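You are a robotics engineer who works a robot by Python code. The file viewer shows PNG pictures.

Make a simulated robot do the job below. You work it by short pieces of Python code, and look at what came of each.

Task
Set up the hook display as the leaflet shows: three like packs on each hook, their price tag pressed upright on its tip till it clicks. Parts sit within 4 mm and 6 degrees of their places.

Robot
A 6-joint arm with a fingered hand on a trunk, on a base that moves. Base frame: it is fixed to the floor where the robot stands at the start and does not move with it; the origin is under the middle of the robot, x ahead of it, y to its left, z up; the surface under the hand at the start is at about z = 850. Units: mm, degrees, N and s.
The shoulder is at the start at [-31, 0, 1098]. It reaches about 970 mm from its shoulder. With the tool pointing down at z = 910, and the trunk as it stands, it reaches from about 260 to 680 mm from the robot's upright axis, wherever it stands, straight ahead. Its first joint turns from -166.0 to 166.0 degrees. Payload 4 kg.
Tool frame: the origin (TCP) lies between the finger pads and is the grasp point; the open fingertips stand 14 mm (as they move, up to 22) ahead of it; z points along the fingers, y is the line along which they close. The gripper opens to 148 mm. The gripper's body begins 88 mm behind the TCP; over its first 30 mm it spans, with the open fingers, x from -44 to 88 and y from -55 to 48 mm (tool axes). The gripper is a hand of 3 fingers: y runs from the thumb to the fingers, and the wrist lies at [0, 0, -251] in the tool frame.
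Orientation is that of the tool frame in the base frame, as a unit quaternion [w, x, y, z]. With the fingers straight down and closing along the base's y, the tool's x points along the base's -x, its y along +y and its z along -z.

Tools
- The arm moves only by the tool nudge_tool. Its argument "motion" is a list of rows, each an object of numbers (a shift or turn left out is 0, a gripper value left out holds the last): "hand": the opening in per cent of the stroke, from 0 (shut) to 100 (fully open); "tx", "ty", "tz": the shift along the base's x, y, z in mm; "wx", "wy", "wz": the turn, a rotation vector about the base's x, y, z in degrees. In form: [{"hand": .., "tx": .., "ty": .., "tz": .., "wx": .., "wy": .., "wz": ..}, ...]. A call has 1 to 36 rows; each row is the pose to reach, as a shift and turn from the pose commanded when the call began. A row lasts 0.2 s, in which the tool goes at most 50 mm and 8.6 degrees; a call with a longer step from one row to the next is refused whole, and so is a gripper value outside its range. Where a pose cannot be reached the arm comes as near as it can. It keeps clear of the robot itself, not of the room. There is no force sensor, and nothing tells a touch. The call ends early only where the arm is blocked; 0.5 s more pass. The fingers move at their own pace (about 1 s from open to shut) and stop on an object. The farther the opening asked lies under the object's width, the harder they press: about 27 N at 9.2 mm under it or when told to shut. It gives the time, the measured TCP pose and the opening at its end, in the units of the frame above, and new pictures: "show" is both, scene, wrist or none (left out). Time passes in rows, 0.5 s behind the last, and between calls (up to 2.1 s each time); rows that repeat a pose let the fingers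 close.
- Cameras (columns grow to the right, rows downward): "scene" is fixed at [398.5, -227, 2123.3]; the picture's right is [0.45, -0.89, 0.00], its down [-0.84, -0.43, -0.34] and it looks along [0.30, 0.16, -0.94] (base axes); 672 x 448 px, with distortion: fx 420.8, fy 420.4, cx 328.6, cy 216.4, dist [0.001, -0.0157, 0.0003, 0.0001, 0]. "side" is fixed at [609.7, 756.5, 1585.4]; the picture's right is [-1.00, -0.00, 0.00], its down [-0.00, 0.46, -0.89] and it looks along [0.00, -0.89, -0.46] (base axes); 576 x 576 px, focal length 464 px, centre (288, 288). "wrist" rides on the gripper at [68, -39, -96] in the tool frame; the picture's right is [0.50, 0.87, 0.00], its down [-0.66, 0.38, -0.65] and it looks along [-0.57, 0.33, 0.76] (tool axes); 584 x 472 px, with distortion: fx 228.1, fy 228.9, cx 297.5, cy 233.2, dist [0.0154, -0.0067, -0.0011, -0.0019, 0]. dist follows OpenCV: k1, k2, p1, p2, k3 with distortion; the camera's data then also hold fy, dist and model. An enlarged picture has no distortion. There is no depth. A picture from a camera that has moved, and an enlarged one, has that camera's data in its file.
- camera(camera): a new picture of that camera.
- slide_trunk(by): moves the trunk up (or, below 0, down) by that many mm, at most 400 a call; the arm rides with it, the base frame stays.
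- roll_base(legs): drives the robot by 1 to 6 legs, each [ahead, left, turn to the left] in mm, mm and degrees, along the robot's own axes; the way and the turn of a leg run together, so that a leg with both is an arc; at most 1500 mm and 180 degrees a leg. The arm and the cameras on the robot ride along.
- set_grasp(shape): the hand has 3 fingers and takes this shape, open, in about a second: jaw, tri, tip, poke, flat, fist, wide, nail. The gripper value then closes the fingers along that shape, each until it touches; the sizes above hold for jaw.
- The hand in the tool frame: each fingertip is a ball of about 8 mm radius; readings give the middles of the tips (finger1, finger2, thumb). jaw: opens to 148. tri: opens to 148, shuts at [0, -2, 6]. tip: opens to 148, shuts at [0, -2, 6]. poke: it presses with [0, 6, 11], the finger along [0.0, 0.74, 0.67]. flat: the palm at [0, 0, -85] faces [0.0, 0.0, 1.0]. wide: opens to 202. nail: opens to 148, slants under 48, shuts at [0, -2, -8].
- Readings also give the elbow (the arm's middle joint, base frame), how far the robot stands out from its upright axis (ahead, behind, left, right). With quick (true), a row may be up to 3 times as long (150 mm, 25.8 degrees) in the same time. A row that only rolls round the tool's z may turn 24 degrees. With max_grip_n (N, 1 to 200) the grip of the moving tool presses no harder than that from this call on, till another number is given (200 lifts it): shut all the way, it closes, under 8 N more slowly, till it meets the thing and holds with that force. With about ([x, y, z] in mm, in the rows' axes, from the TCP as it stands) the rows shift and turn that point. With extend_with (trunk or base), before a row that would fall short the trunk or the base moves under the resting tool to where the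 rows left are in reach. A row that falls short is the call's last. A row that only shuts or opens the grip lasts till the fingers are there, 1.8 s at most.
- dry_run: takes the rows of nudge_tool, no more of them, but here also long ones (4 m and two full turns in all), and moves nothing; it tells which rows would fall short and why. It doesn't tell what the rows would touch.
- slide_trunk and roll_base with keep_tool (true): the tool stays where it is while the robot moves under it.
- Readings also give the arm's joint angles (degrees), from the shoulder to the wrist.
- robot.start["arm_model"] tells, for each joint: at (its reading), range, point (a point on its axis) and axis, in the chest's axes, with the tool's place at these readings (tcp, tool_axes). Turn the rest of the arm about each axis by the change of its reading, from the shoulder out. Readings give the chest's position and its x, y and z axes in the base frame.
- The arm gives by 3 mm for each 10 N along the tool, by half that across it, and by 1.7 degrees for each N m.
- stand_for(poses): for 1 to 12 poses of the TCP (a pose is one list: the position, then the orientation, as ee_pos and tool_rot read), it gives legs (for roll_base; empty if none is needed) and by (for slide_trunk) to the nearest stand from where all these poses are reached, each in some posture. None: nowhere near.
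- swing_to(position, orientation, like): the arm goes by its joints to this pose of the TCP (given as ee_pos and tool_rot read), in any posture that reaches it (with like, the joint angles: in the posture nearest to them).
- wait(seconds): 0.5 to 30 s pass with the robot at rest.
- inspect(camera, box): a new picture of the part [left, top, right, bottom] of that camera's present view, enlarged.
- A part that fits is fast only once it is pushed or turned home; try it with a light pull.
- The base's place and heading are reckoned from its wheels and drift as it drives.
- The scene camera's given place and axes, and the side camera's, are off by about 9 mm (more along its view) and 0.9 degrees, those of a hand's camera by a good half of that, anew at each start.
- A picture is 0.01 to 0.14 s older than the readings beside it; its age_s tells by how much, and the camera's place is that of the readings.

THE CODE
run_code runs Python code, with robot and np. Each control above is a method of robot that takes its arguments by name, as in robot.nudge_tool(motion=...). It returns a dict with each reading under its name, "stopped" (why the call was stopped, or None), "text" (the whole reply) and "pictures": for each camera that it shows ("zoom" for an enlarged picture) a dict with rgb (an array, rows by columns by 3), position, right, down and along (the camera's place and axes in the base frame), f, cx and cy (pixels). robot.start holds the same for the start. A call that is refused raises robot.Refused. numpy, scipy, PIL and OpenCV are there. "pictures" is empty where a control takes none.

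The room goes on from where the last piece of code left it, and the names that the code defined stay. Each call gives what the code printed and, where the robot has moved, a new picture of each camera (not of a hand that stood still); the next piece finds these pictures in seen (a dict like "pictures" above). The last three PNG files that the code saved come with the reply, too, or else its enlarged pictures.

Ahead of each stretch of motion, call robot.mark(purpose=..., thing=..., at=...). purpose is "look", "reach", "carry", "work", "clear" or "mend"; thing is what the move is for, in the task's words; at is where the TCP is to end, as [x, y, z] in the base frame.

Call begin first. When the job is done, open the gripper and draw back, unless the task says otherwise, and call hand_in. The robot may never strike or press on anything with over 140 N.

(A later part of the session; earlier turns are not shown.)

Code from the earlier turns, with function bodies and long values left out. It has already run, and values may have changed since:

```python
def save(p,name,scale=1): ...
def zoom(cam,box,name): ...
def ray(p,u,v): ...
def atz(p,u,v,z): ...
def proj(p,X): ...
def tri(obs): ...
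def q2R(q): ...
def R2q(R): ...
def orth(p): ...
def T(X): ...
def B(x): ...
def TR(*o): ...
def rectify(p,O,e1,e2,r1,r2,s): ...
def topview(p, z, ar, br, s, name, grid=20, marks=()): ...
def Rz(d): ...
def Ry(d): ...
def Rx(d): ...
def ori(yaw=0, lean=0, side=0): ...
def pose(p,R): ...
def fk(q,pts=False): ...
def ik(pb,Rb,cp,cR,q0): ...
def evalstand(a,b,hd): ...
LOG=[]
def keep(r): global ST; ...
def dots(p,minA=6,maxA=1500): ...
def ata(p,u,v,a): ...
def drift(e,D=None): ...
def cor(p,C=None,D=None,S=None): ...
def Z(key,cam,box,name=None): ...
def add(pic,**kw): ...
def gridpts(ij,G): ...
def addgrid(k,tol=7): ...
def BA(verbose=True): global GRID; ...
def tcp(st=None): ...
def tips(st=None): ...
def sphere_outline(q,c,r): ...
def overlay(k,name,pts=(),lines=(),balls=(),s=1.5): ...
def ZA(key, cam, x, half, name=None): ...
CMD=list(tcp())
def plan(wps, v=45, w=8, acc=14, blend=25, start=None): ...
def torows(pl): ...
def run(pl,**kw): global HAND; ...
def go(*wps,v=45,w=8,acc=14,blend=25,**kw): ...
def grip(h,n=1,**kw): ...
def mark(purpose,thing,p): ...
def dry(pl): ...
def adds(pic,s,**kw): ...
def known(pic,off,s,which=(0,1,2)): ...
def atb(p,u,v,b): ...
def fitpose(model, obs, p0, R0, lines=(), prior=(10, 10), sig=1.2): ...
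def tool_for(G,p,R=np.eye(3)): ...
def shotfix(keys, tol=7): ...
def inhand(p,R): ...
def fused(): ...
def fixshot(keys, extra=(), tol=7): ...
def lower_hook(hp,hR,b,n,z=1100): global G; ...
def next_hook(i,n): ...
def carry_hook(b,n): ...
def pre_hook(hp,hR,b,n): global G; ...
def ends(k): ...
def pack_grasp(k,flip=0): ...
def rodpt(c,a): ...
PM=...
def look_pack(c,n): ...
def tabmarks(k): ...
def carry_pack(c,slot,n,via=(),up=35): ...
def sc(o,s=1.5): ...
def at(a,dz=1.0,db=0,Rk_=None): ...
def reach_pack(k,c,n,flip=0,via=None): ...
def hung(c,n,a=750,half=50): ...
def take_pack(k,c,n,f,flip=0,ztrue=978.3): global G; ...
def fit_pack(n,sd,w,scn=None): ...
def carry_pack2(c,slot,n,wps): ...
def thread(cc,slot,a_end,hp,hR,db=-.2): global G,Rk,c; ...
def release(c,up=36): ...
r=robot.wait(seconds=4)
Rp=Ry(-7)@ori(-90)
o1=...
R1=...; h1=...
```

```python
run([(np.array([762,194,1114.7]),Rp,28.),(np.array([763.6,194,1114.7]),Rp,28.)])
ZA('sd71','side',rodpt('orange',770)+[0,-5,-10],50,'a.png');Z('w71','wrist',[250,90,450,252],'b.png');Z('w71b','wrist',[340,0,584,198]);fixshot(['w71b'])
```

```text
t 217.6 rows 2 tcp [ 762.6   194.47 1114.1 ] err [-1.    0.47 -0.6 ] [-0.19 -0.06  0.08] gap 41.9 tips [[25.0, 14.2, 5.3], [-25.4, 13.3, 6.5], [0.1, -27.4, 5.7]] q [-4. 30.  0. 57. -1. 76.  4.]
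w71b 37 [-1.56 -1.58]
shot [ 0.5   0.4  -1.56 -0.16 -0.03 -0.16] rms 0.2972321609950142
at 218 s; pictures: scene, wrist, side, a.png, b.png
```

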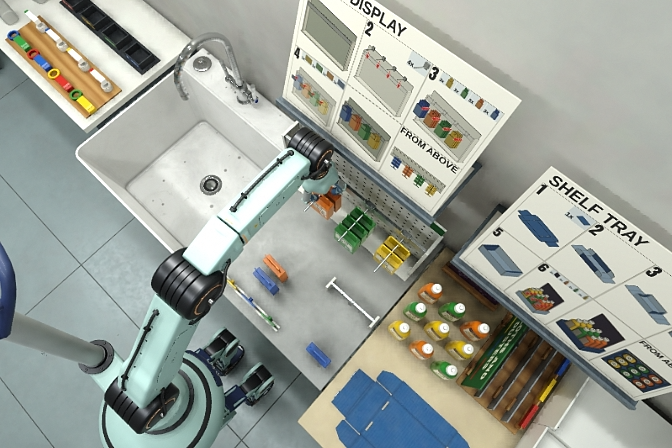

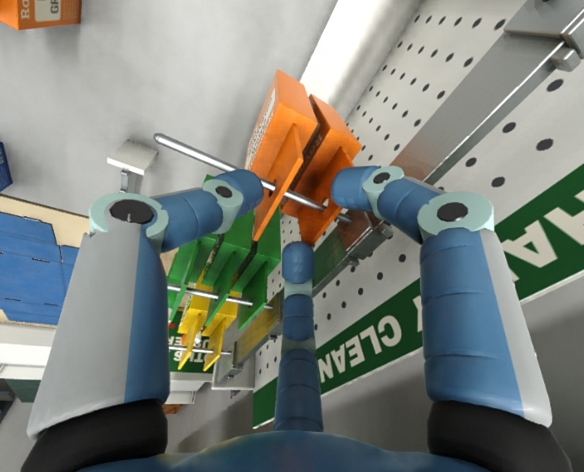

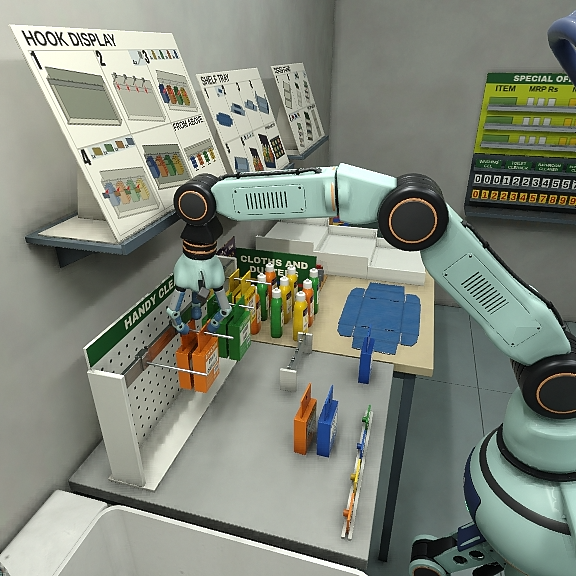

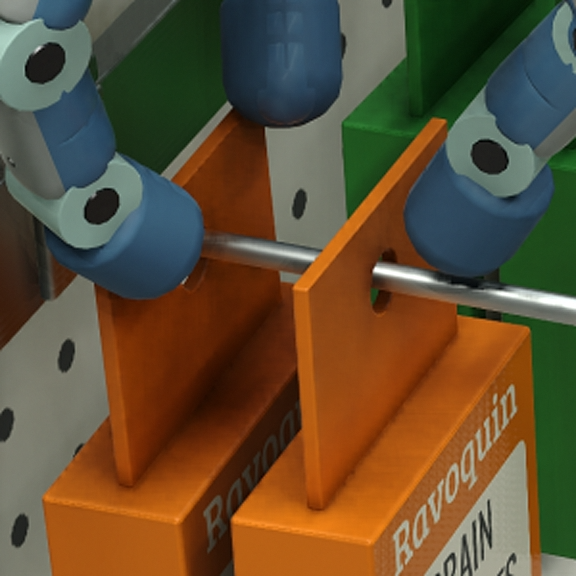

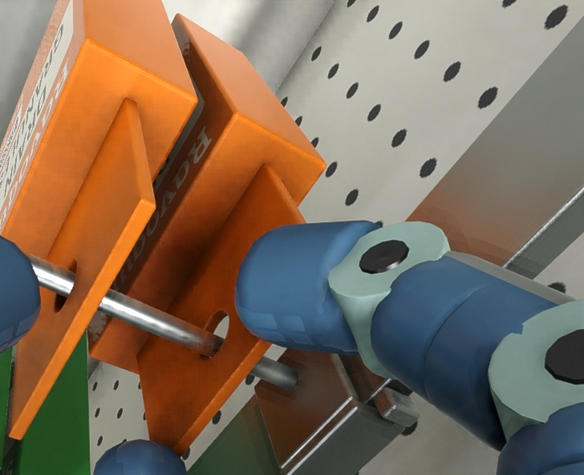

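```python
f=reach_pack('B1','blue',72,via=[(np.array([760,194,1119.]),Rp,28,6),(np.array([750,194,1138.]),Rp,26,20),(np.array([655,180,1138.]),None,20)]);hung('orange',72)
```

```text
t 221.3 rows 16 tcp [498.43 162.21 976.4 ] err [-1.82 -0.81 -3.1 ] [-0.23 -0.11  0.28] gap 29.1 tips [[19.3, 10.3, 5.4], [-20.6, 12.0, 5.6], [0.3, -23.5, 5.8]] q [ -1.   3.   0. 125.  -0.  43.   3.]
read-CMD [-1.82 -0.81 -3.1 ] cam-CMD [-0.25 -0.72 -2.05]
at 221 s; pictures: scene, wrist, side, b.png, a.png, c.png
```

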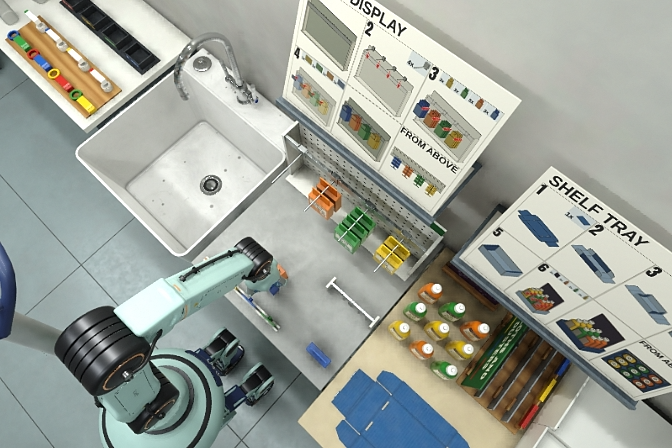

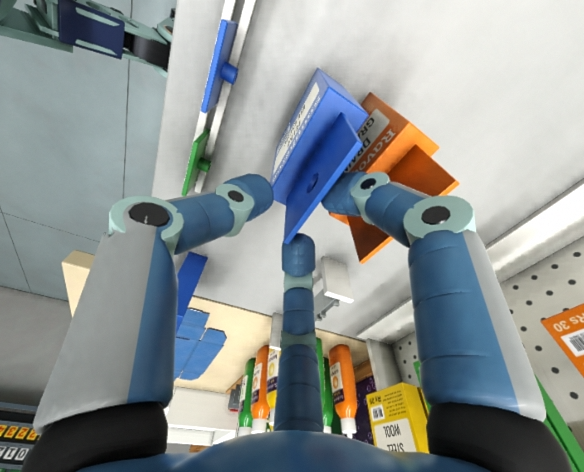

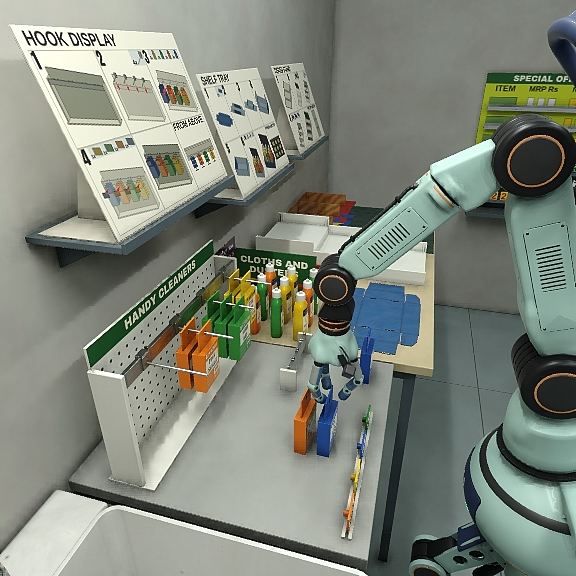

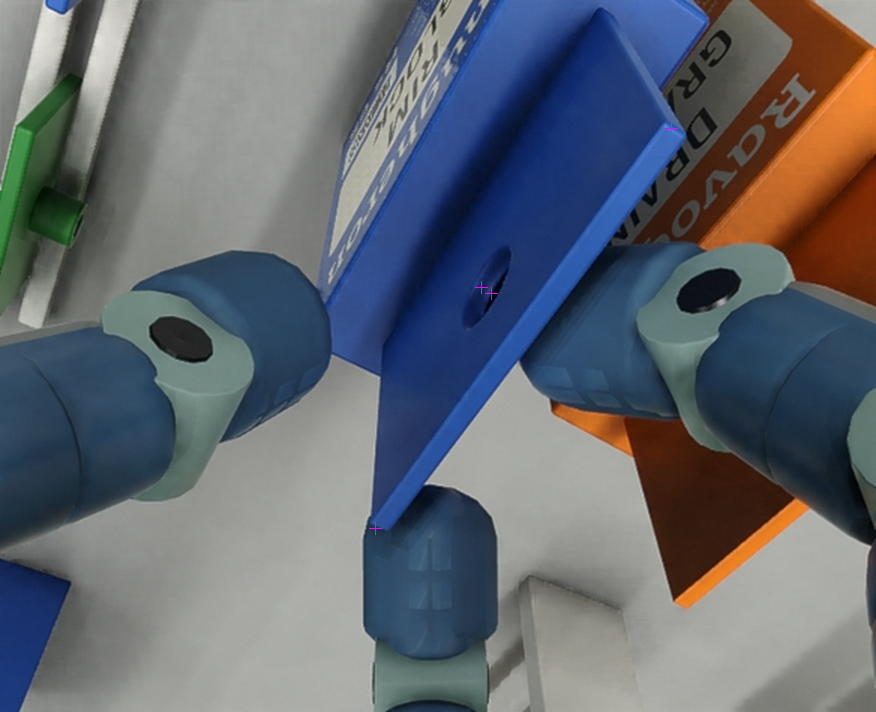

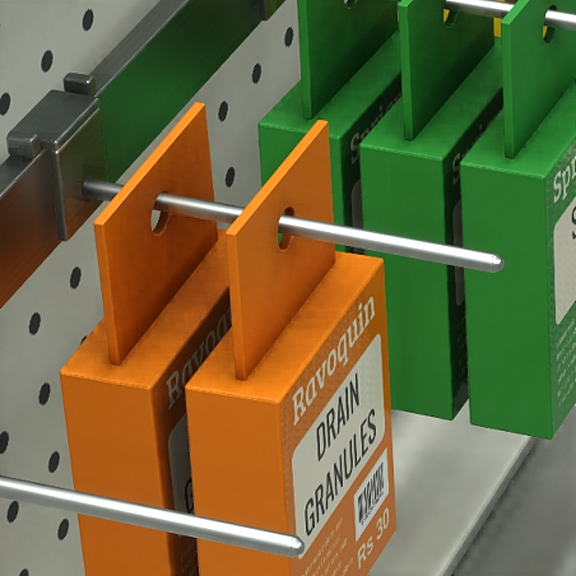

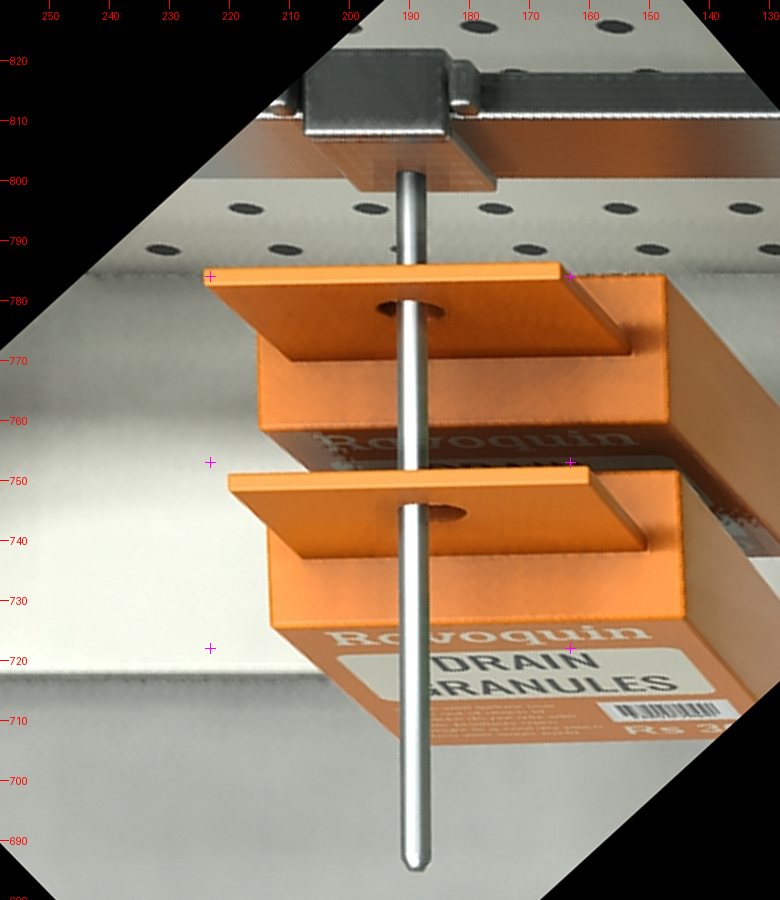

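```python
Z('w72t','wrist',[150,0,290,130]);Z('w72u','wrist',[150,110,270,207]);ZA('sd72t','side',np.array([425,140,870.]),80)
take_pack('B1','blue',72,f); p=CMD[0].copy()
carry_pack2('blue',0,73,lambda pt,Rt:[(p+[0,0,25],None,0,20),(p+[-3,55,80],None,0),(np.array([545,280,1102.]),None,0),(pt+[-22,0,3],Rt,0)])
```

```text
trim [0.77 0.   1.03]
t 221.8 rows 1 tcp [500.24 162.81 979.8 ] err [-0.79 -0.21 -0.73] [-0.07 -0.09  0.28] gap 29.1 tips [[19.3, 10.3, 5.4], [-20.6, 12.0, 5.6], [0.3, -23.5, 5.8]] q [ -1.   3.   0. 125.  -0.  43.   3.]
t 223.7 rows 3 tcp [500.04 162.76 979.5 ] err [-0.98 -0.26 -1.03] [-0.23 -0.11  0.28] gap 2.9 tips [[5.3, 3.6, 5.0], [-5.6, 4.6, 4.5], [-0.9, -9.3, 4.2]] q [ -1.   3.   0. 125.  -0.  43.   3.]
G [18.27 -2.47  9.66]
t 227.4 rows 16 tcp [ 675.99  296.66 1097.2 ] err [-1.43  1.29 -2.72] [-0.25 -0.01  0.29] gap 3.0 tips [[5.3, 3.6, 5.0], [-5.6, 4.6, 4.5], [-0.9, -9.3, 4.2]] q [-17.  14.   0.  89.  -9.  55.  22.]
read-CMD [-1.43  1.29 -2.72] cam-CMD [ 1.57 -0.4  -0.56]
at 227 s; pictures: scene, wrist, side, a.png, b.png, c.png
```

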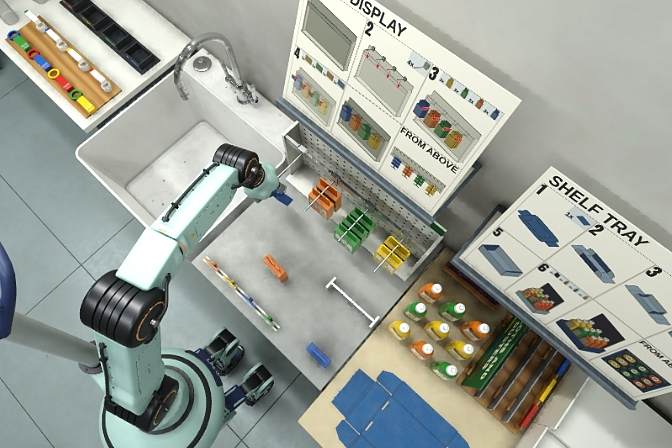

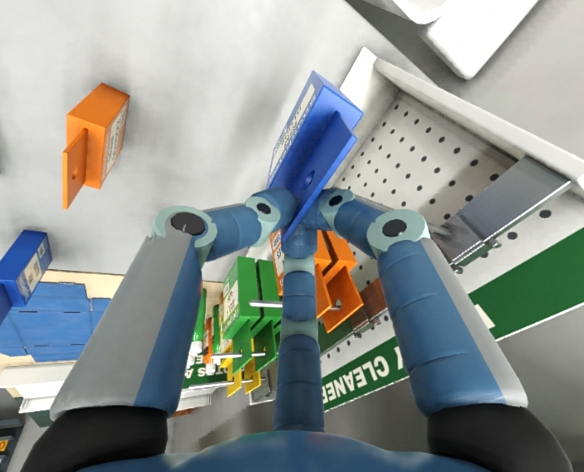

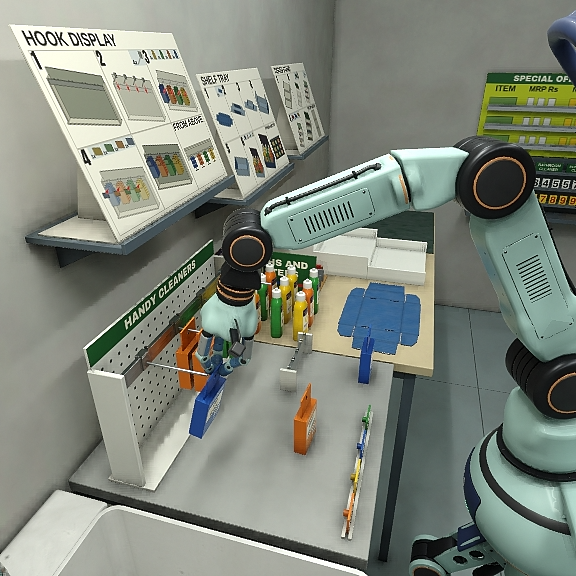

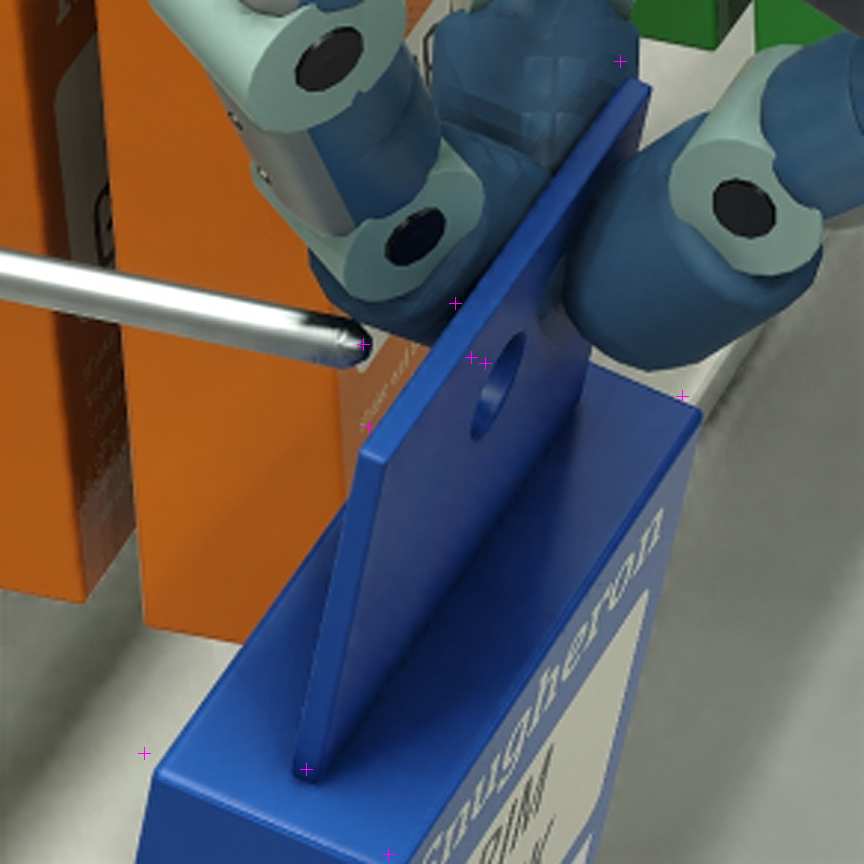

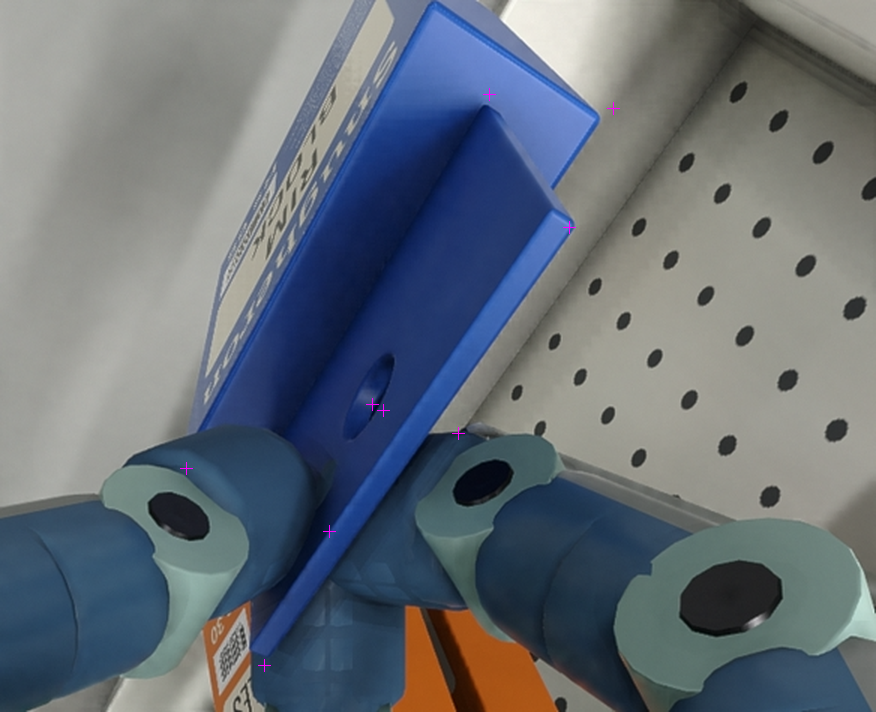

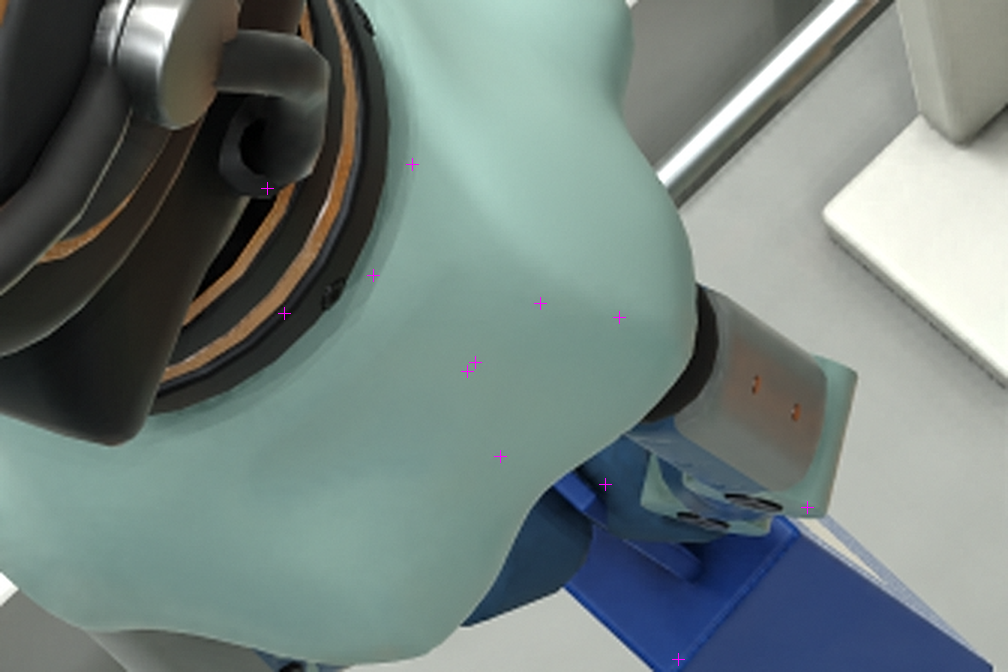

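```python
hp,hR=fit_pack(73,dict(TL=(372,456),TR=(640,84),holeF=(497,386),BBL=(154,777),BFR=(702,411),tabFL=(317,783)),dict(TL=(565,219),TR=(259,654),holeF=(368,396),BFL=(433,2),BBL=(600,121),tabFL=(485,105)))
print(rodpt('blue',678))
assert np.linalg.norm((hp-rodpt('blue',678))[1:])<3
thread('blue',0,779,hp,hR)
fused()
ZA('sd74','side',rodpt('blue',770)+[0,0,-15],60,'a.png');Z('w74','wrist',[190,60,490,300],'b.png')
```

```text
w73b 31 [-0.36  2.24]
shot [-0.88 -0.06 -1.81 -0.15  0.15 -0.04] rms 0.33098426034692763
fit [ 676.98  313.49 1087.44] rot [ -1.36 -15.15  -1.52] rms 1.4839025519640476 sd [0.12 0.13 0.18 0.15 0.23 0.2 ]
expected [ 678.    313.7  1090.08] tcp-hole [  0.44 -18.12  12.48]
[ 678.    313.7  1089.08]
t 230.3 rows 13 tcp [ 779.06  294.28 1103.6 ] err [-0.94 -0.87 -0.56] [-0.32 -0.26 -0.1 ] gap 3.0 tips [[5.3, 3.6, 5.0], [-5.6, 4.6, 4.5], [-0.9, -9.3, 4.2]] q [-14.  30.   0.  61.  -5.  65.  14.]
wrist [ 715.78  288.39 1346.71]
read-CMD [-0.94 -0.87 -0.56] cam-CMD [-0.42 -2.3  -1.86]
at 230 s; pictures: scene, wrist, side, a.png, b.png
```

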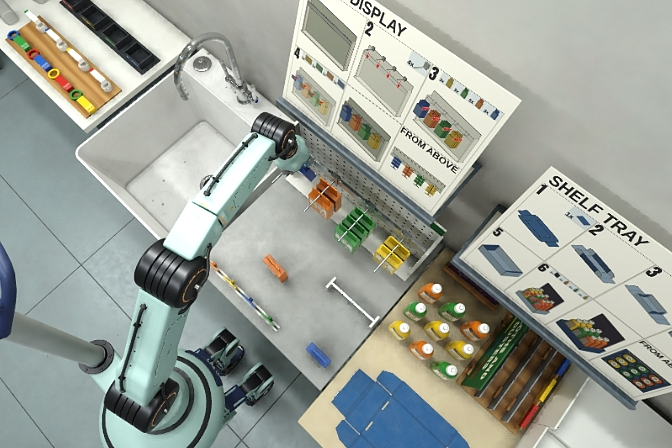

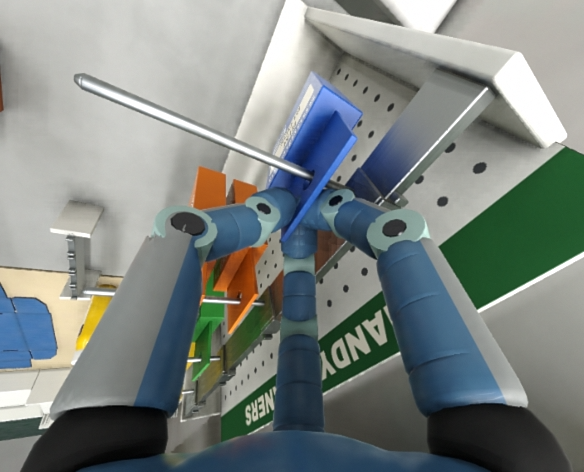

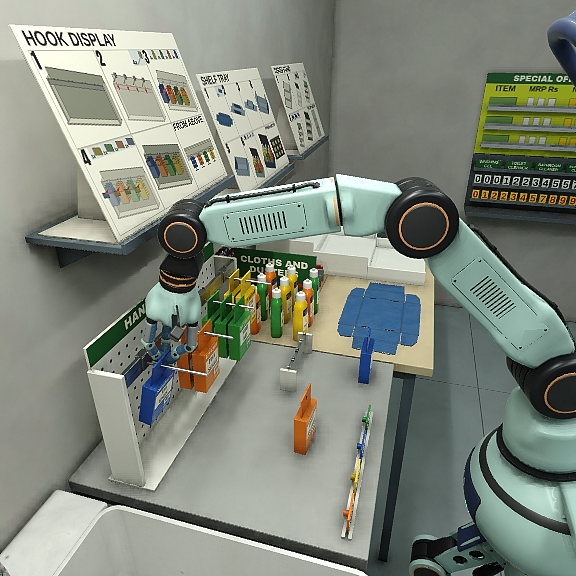

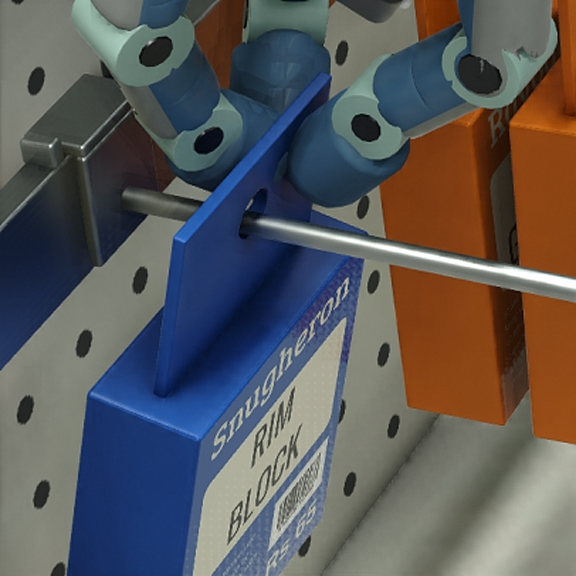

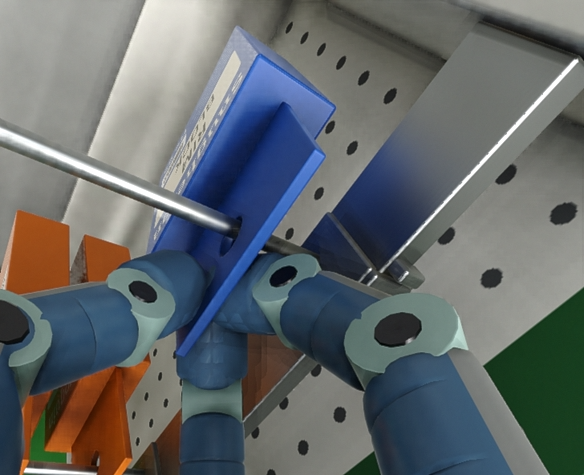

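```python
release('blue')
f=reach_pack('O2','orange',75);hung('blue',75)
```

```text
t 231.8 rows 6 tcp [ 772.64  291.26 1139.3 ] err [-2.37  1.1  -0.86] [-0.39 -0.35 -0.11] gap 17.9 tips [[14.2, 8.3, 5.5], [-13.1, 8.2, 6.2], [-0.8, -17.0, 5.9]] q [-14.  28.   0.  58.  -4.  70.  14.]
t 235.8 rows 15 tcp [542.31 171.24 976.  ] err [-2.36  1.81 -3.5 ] [-0.15 -0.18  0.51] gap 30.5 tips [[19.8, 10.6, 6.0], [-19.4, 11.0, 6.2], [-1.0, -22.9, 6.1]] q [ -2.   9.   0. 117.  -1.  45.   6.]
read-CMD [-2.36  1.81 -3.5 ] cam-CMD [-0.08  0.17 -2.01]
at 236 s; pictures: scene, wrist, side, b.png, a.png, c.png
```

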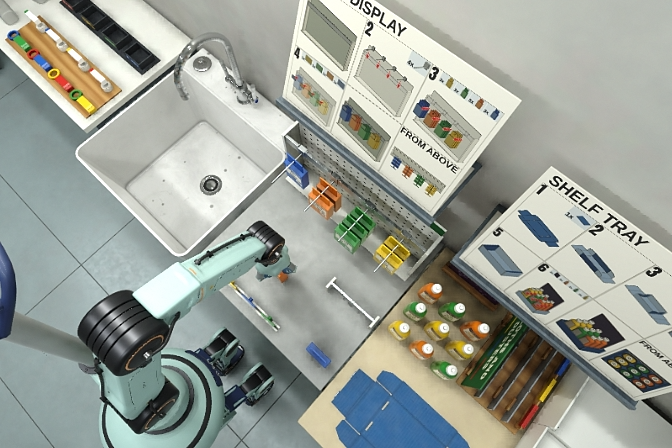

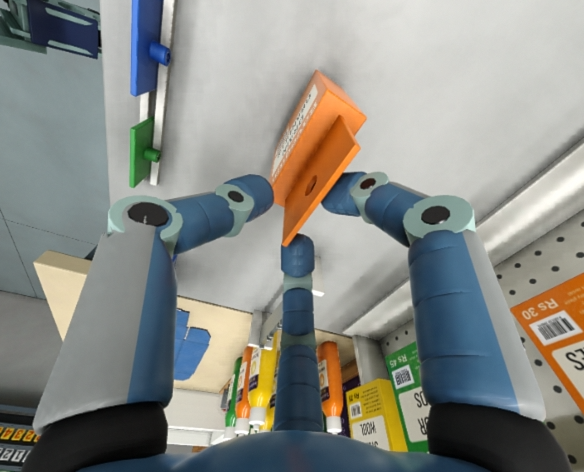

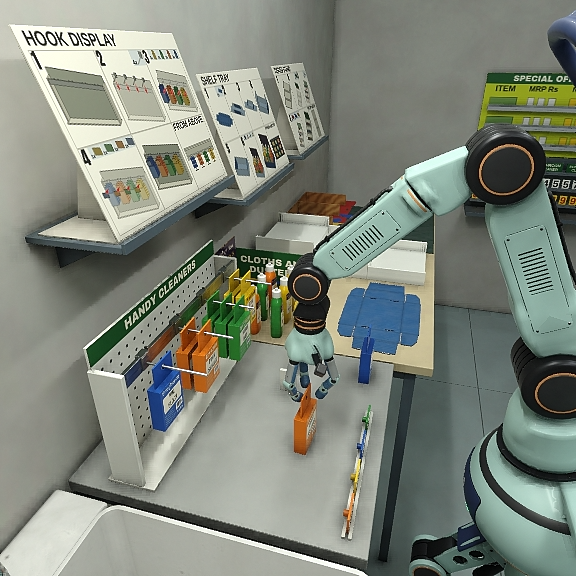

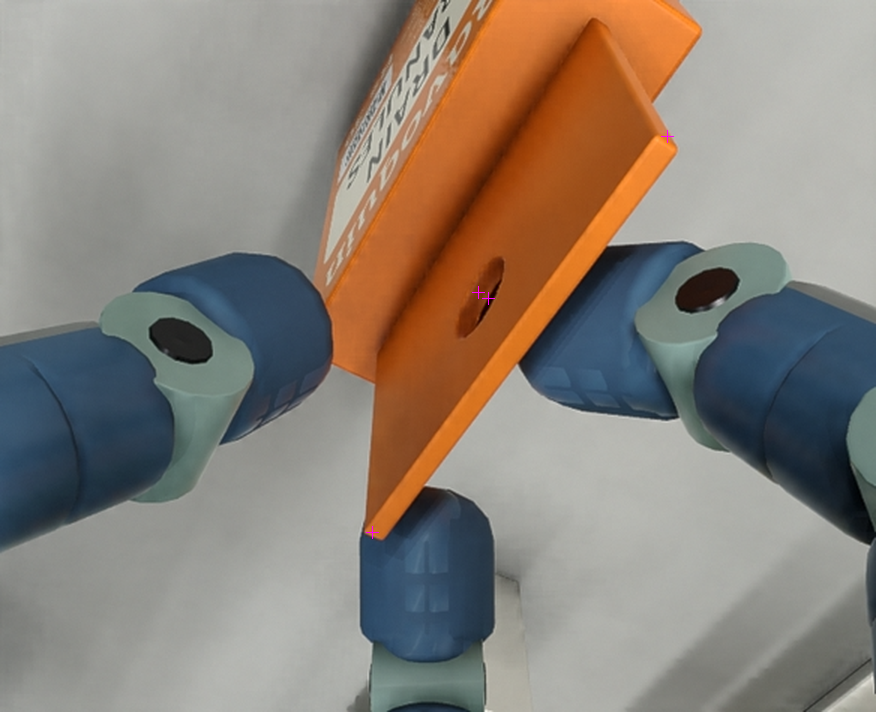

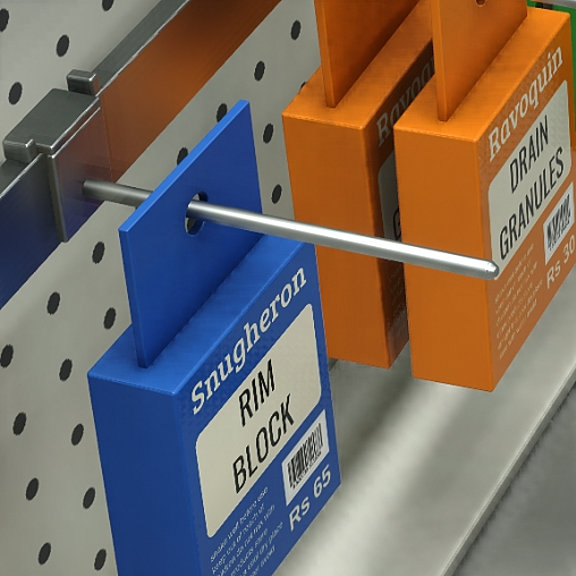

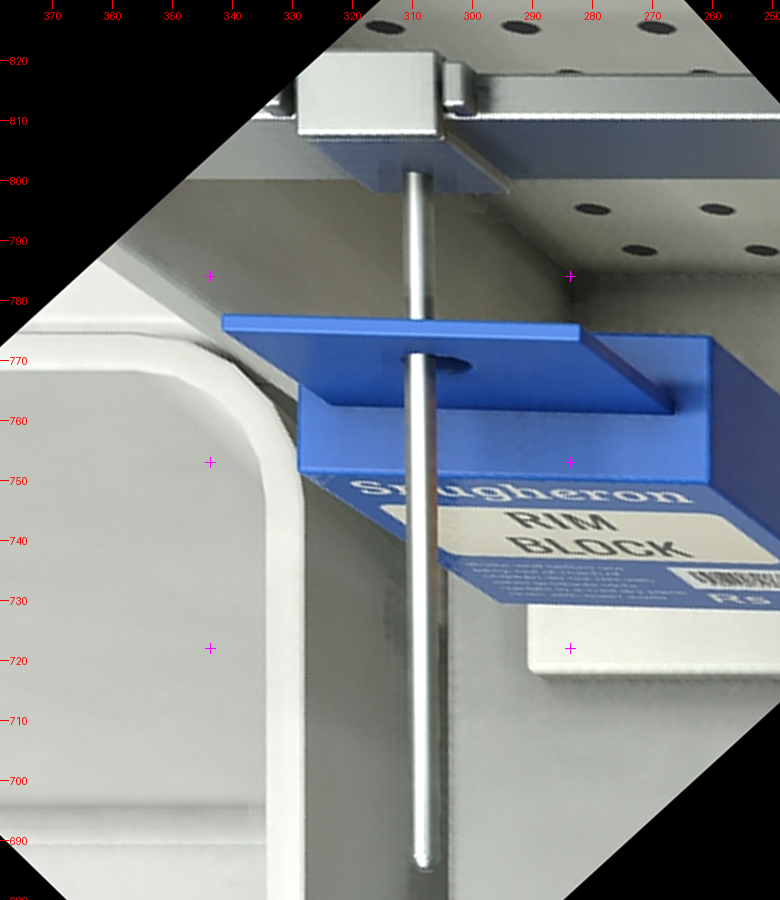

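```python
Z('w75t','wrist',[90,0,250,130]);Z('w75u','wrist',[100,100,220,197]);ZA('sd75t','side',np.array([425,140,870.]),80)
take_pack('O2','orange',75,f); p=CMD[0].copy()
carry_pack2('orange',2,76,lambda pt,Rt:[(p+[0,0,25],None,0,20),(p+[35,2,95],None,0),(pt+[-26,0,3],Rt,0)])
```

```text
trim [0.92 0.   1.17]
t 236.4 rows 1 tcp [544.96 169.17 978.8 ] err [-0.63 -0.26 -1.87] [-0.22 -0.27  0.51] gap 30.5 tips [[19.8, 10.6, 6.0], [-19.4, 11.0, 6.2], [-1.0, -22.9, 6.1]] q [ -2.   9.   0. 116.  -0.  46.   6.]
t 238.4 rows 3 tcp [544.93 169.27 978.6 ] err [-0.65 -0.16 -2.07] [-0.15 -0.18  0.51] gap 4.9 tips [[4.9, 3.8, 5.2], [-5.1, 3.2, 4.1], [-0.1, -10.1, 5.2]] q [ -2.   9.   0. 116.  -0.  46.   6.]
G [16.53 -2.33  9.61]
t 241.4 rows 13 tcp [ 679.75  176.3  1098.3 ] err [ 0.36 -0.41 -1.15] [-0.24  0.28  0.21] gap 4.9 tips [[4.9, 3.8, 5.2], [-5.1, 3.2, 4.1], [-0.1, -10.1, 5.2]] q [-2. 19.  0. 79. -1. 70.  4.]
read-CMD [ 0.36 -0.41 -1.15] cam-CMD [ 0.94 -0.58  0.73]
at 241 s; pictures: scene, wrist, side, a.png, b.png, c.png
```

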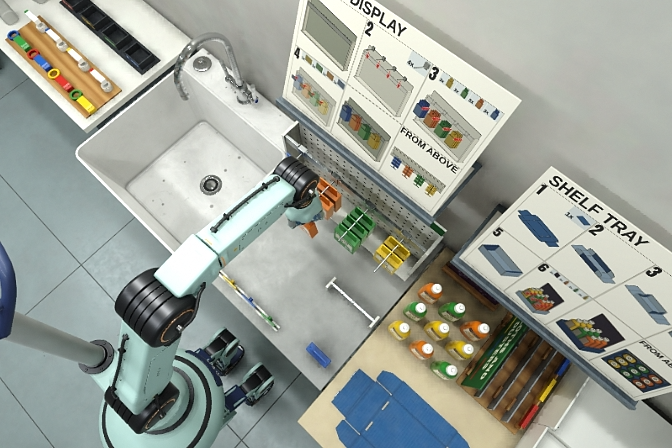

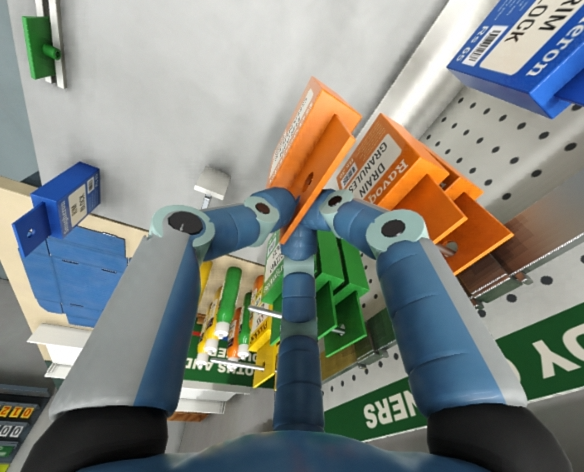

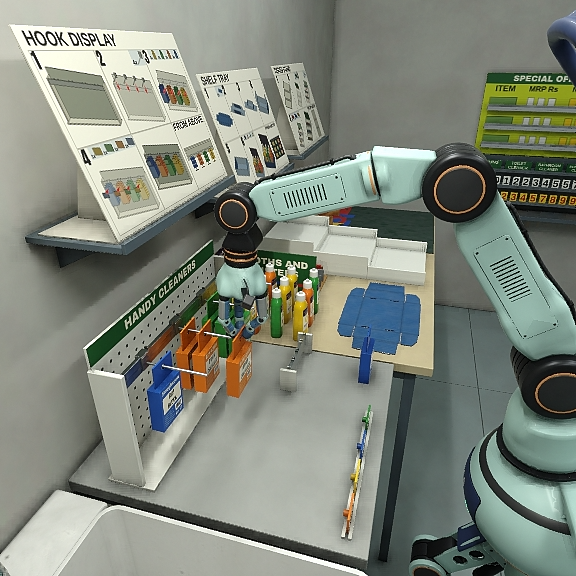

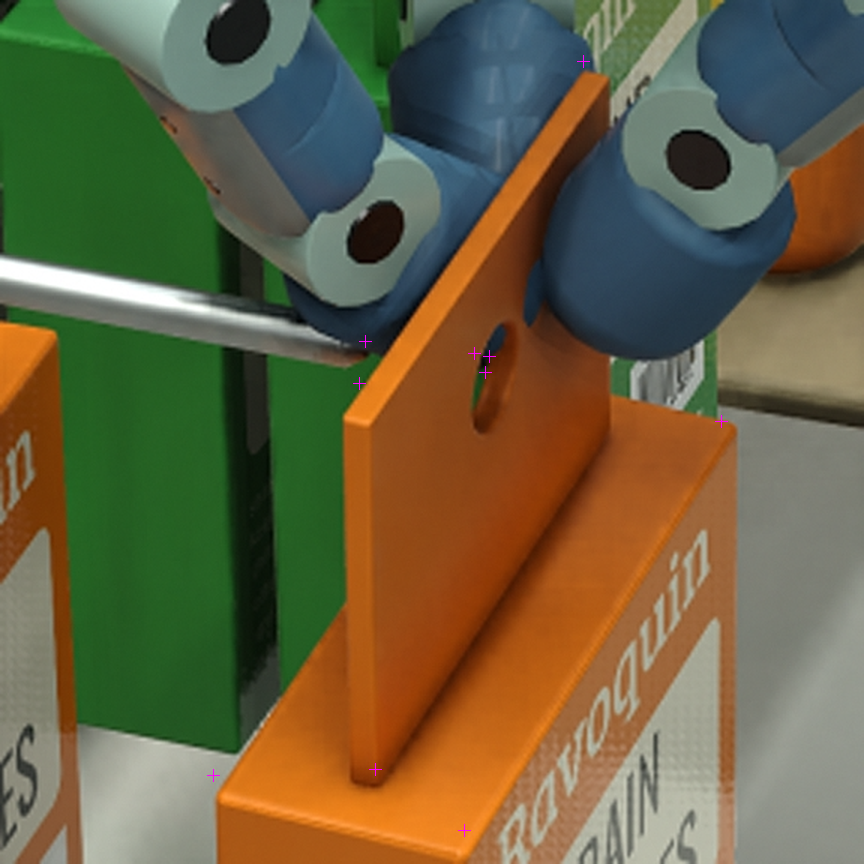

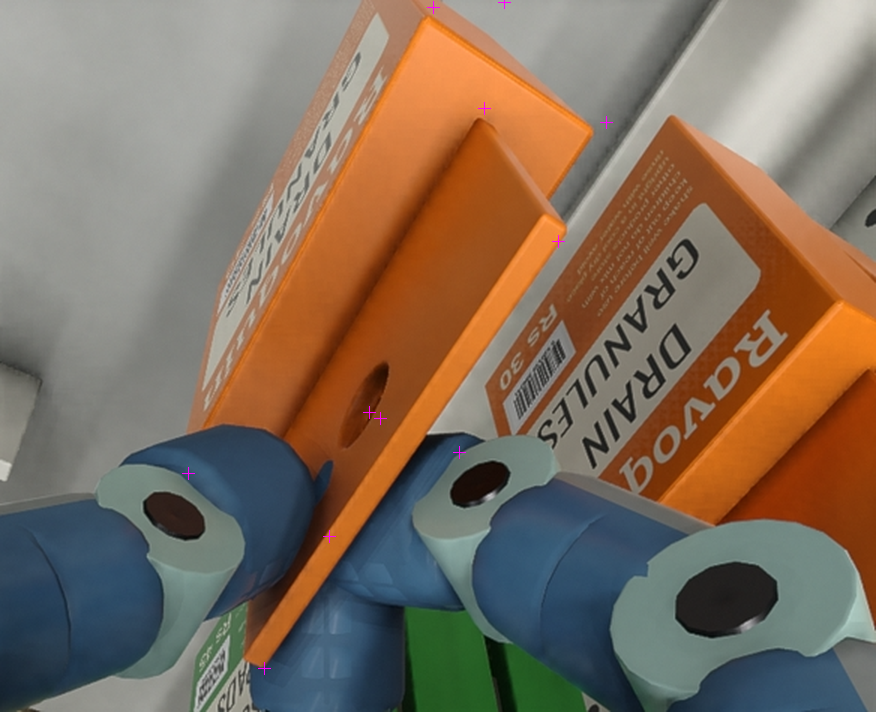

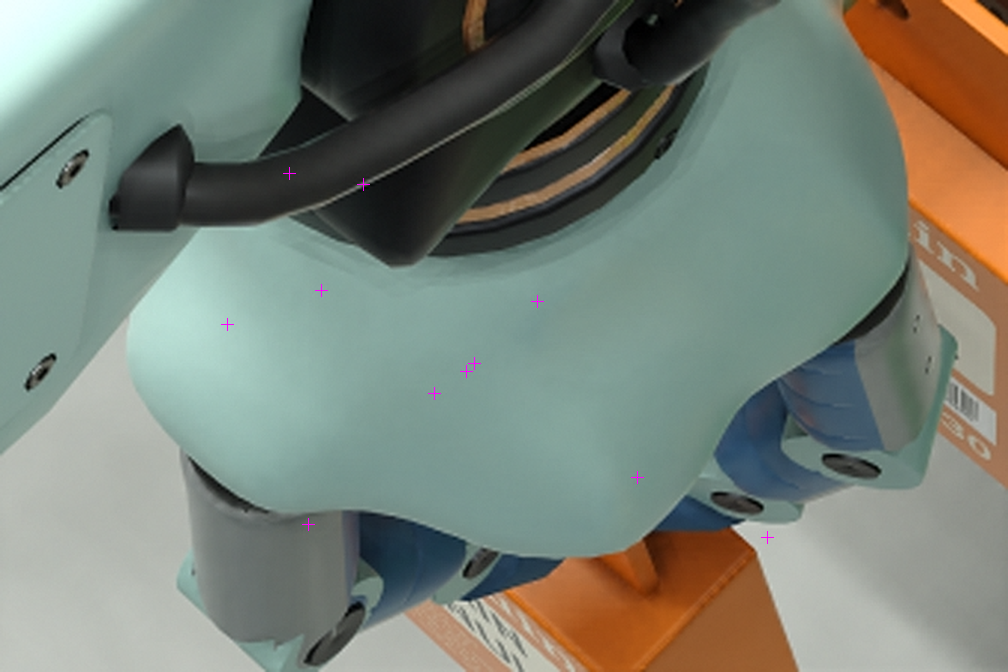

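```python
hp,hR=fit_pack(76,dict(TL=(357,420),TR=(596,74),holeF=(495,377),BBL=(218,796),BFL=(463,859),BFR=(737,426),tabFL=(379,785)),dict(TL=(556,223),TR=(255,663),holeF=(364,405),BFL=(427,16),BBL=(594,131),tabFL=(479,118)))
print(rodpt('orange',678)); print(np.array(tips())-hp)
```

```text
w76b 21 [-1.29  1.52]
shot [-0.67 -0.92 -0.68 -0.1  -0.03 -0.01] rms 0.9464802109478923
fit [ 676.77  194.13 1088.07] rot [-2.61 -3.81 -1.18] rms 1.9470262710997837 sd [0.15 0.16 0.17 0.2  0.3  0.2 ]
expected [ 678.    193.3  1089.75] tcp-hole [  2.62 -17.42  11.37]
[ 678.    193.3  1088.75]
[[  7.13 -13.03   5.2 ]
 [  6.25 -23.01   6.3 ]
 [ -6.86 -17.72   4.55]]
at 241 s; pictures: 568_zoom.png
```

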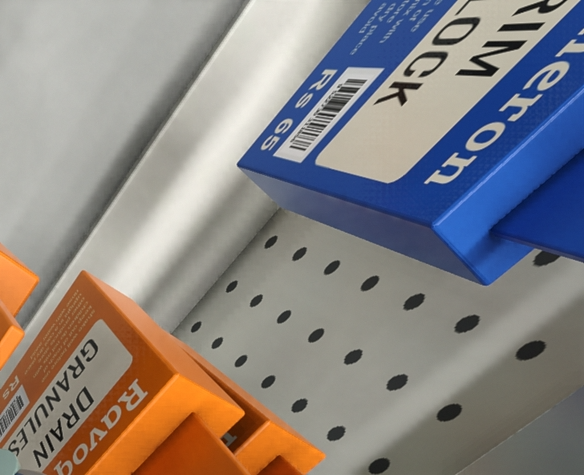

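```python
thread('orange',2,722.3,hp,hR)
fused()
ZA('sd77','side',rodpt('orange',745)+[0,0,-15],60,'a.png');Z('w77','wrist',[190,60,490,300],'b.png')
```

```text
t 243.6 rows 9 tcp [ 723.85  175.54 1100.5 ] err [-1.61  0.29 -0.76] [-0.16  0.11  0.27] gap 4.9 tips [[4.9, 3.8, 5.2], [-5.1, 3.2, 4.1], [-0.1, -10.1, 5.2]] q [-1. 27.  0. 65.  2. 77.  0.]
wrist [ 716.01  163.71 1351.82]
read-CMD [-1.61  0.29 -0.76] cam-CMD [-1.29  0.37 -0.05]
at 244 s; pictures: scene, wrist, side, a.png, b.png
```

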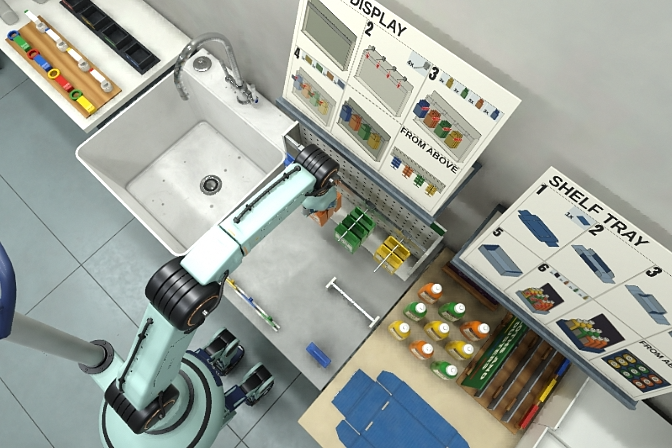

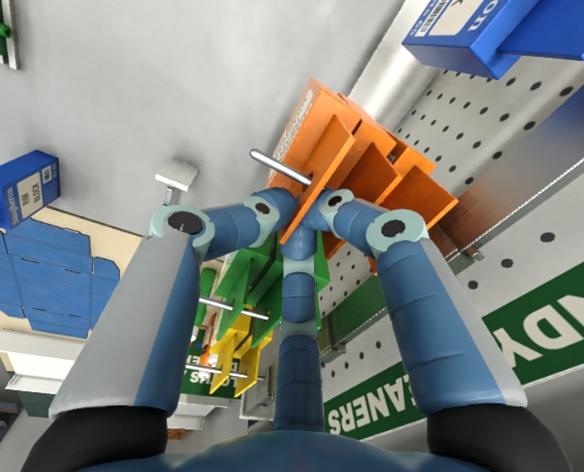

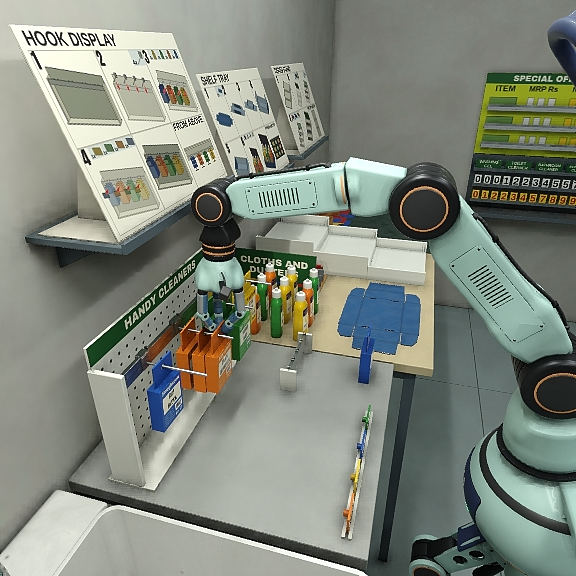

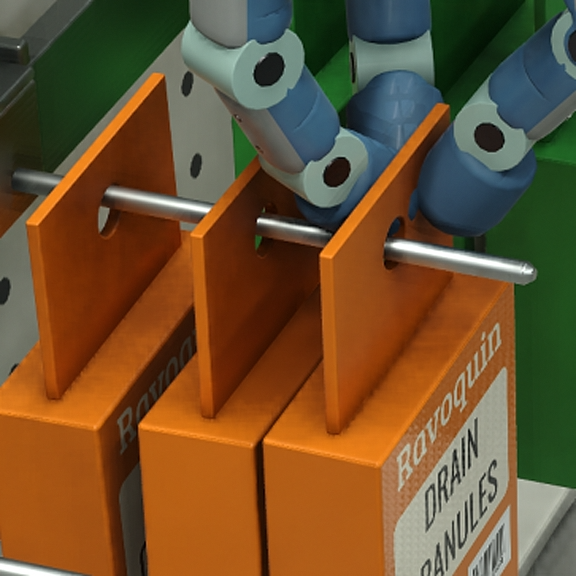

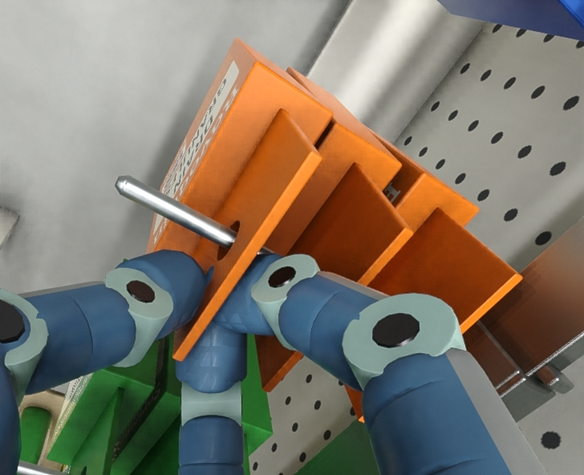

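```python
release('orange')
f=reach_pack('B2','blue',78);hung('orange',78)
```

```text
t 245.2 rows 6 tcp [ 720.39  171.16 1134.5 ] err [-0.07  0.91 -2.76] [-0.07  0.04  0.33] gap 16.6 tips [[14.2, 9.1, 6.2], [-14.1, 8.2, 6.3], [-0.3, -16.9, 6.6]] q [-0. 26.  0. 61.  2. 82.  0.]
t 249.3 rows 17 tcp [453.65 -89.78 977.9 ] err [ 0.51  1.34 -1.6 ] [0.07 0.09 0.29] gap 27.8 tips [[19.9, 10.8, 5.9], [-19.6, 12.0, 5.5], [0.3, -21.7, 6.3]] q [ 38.  10.   0. 118.   8.  46. -44.]
read-CMD [ 0.51  1.34 -1.6 ] cam-CMD [ 1.96  0.47 -0.24]
at 250 s; pictures: scene, wrist, side, b.png, a.png, c.png
```

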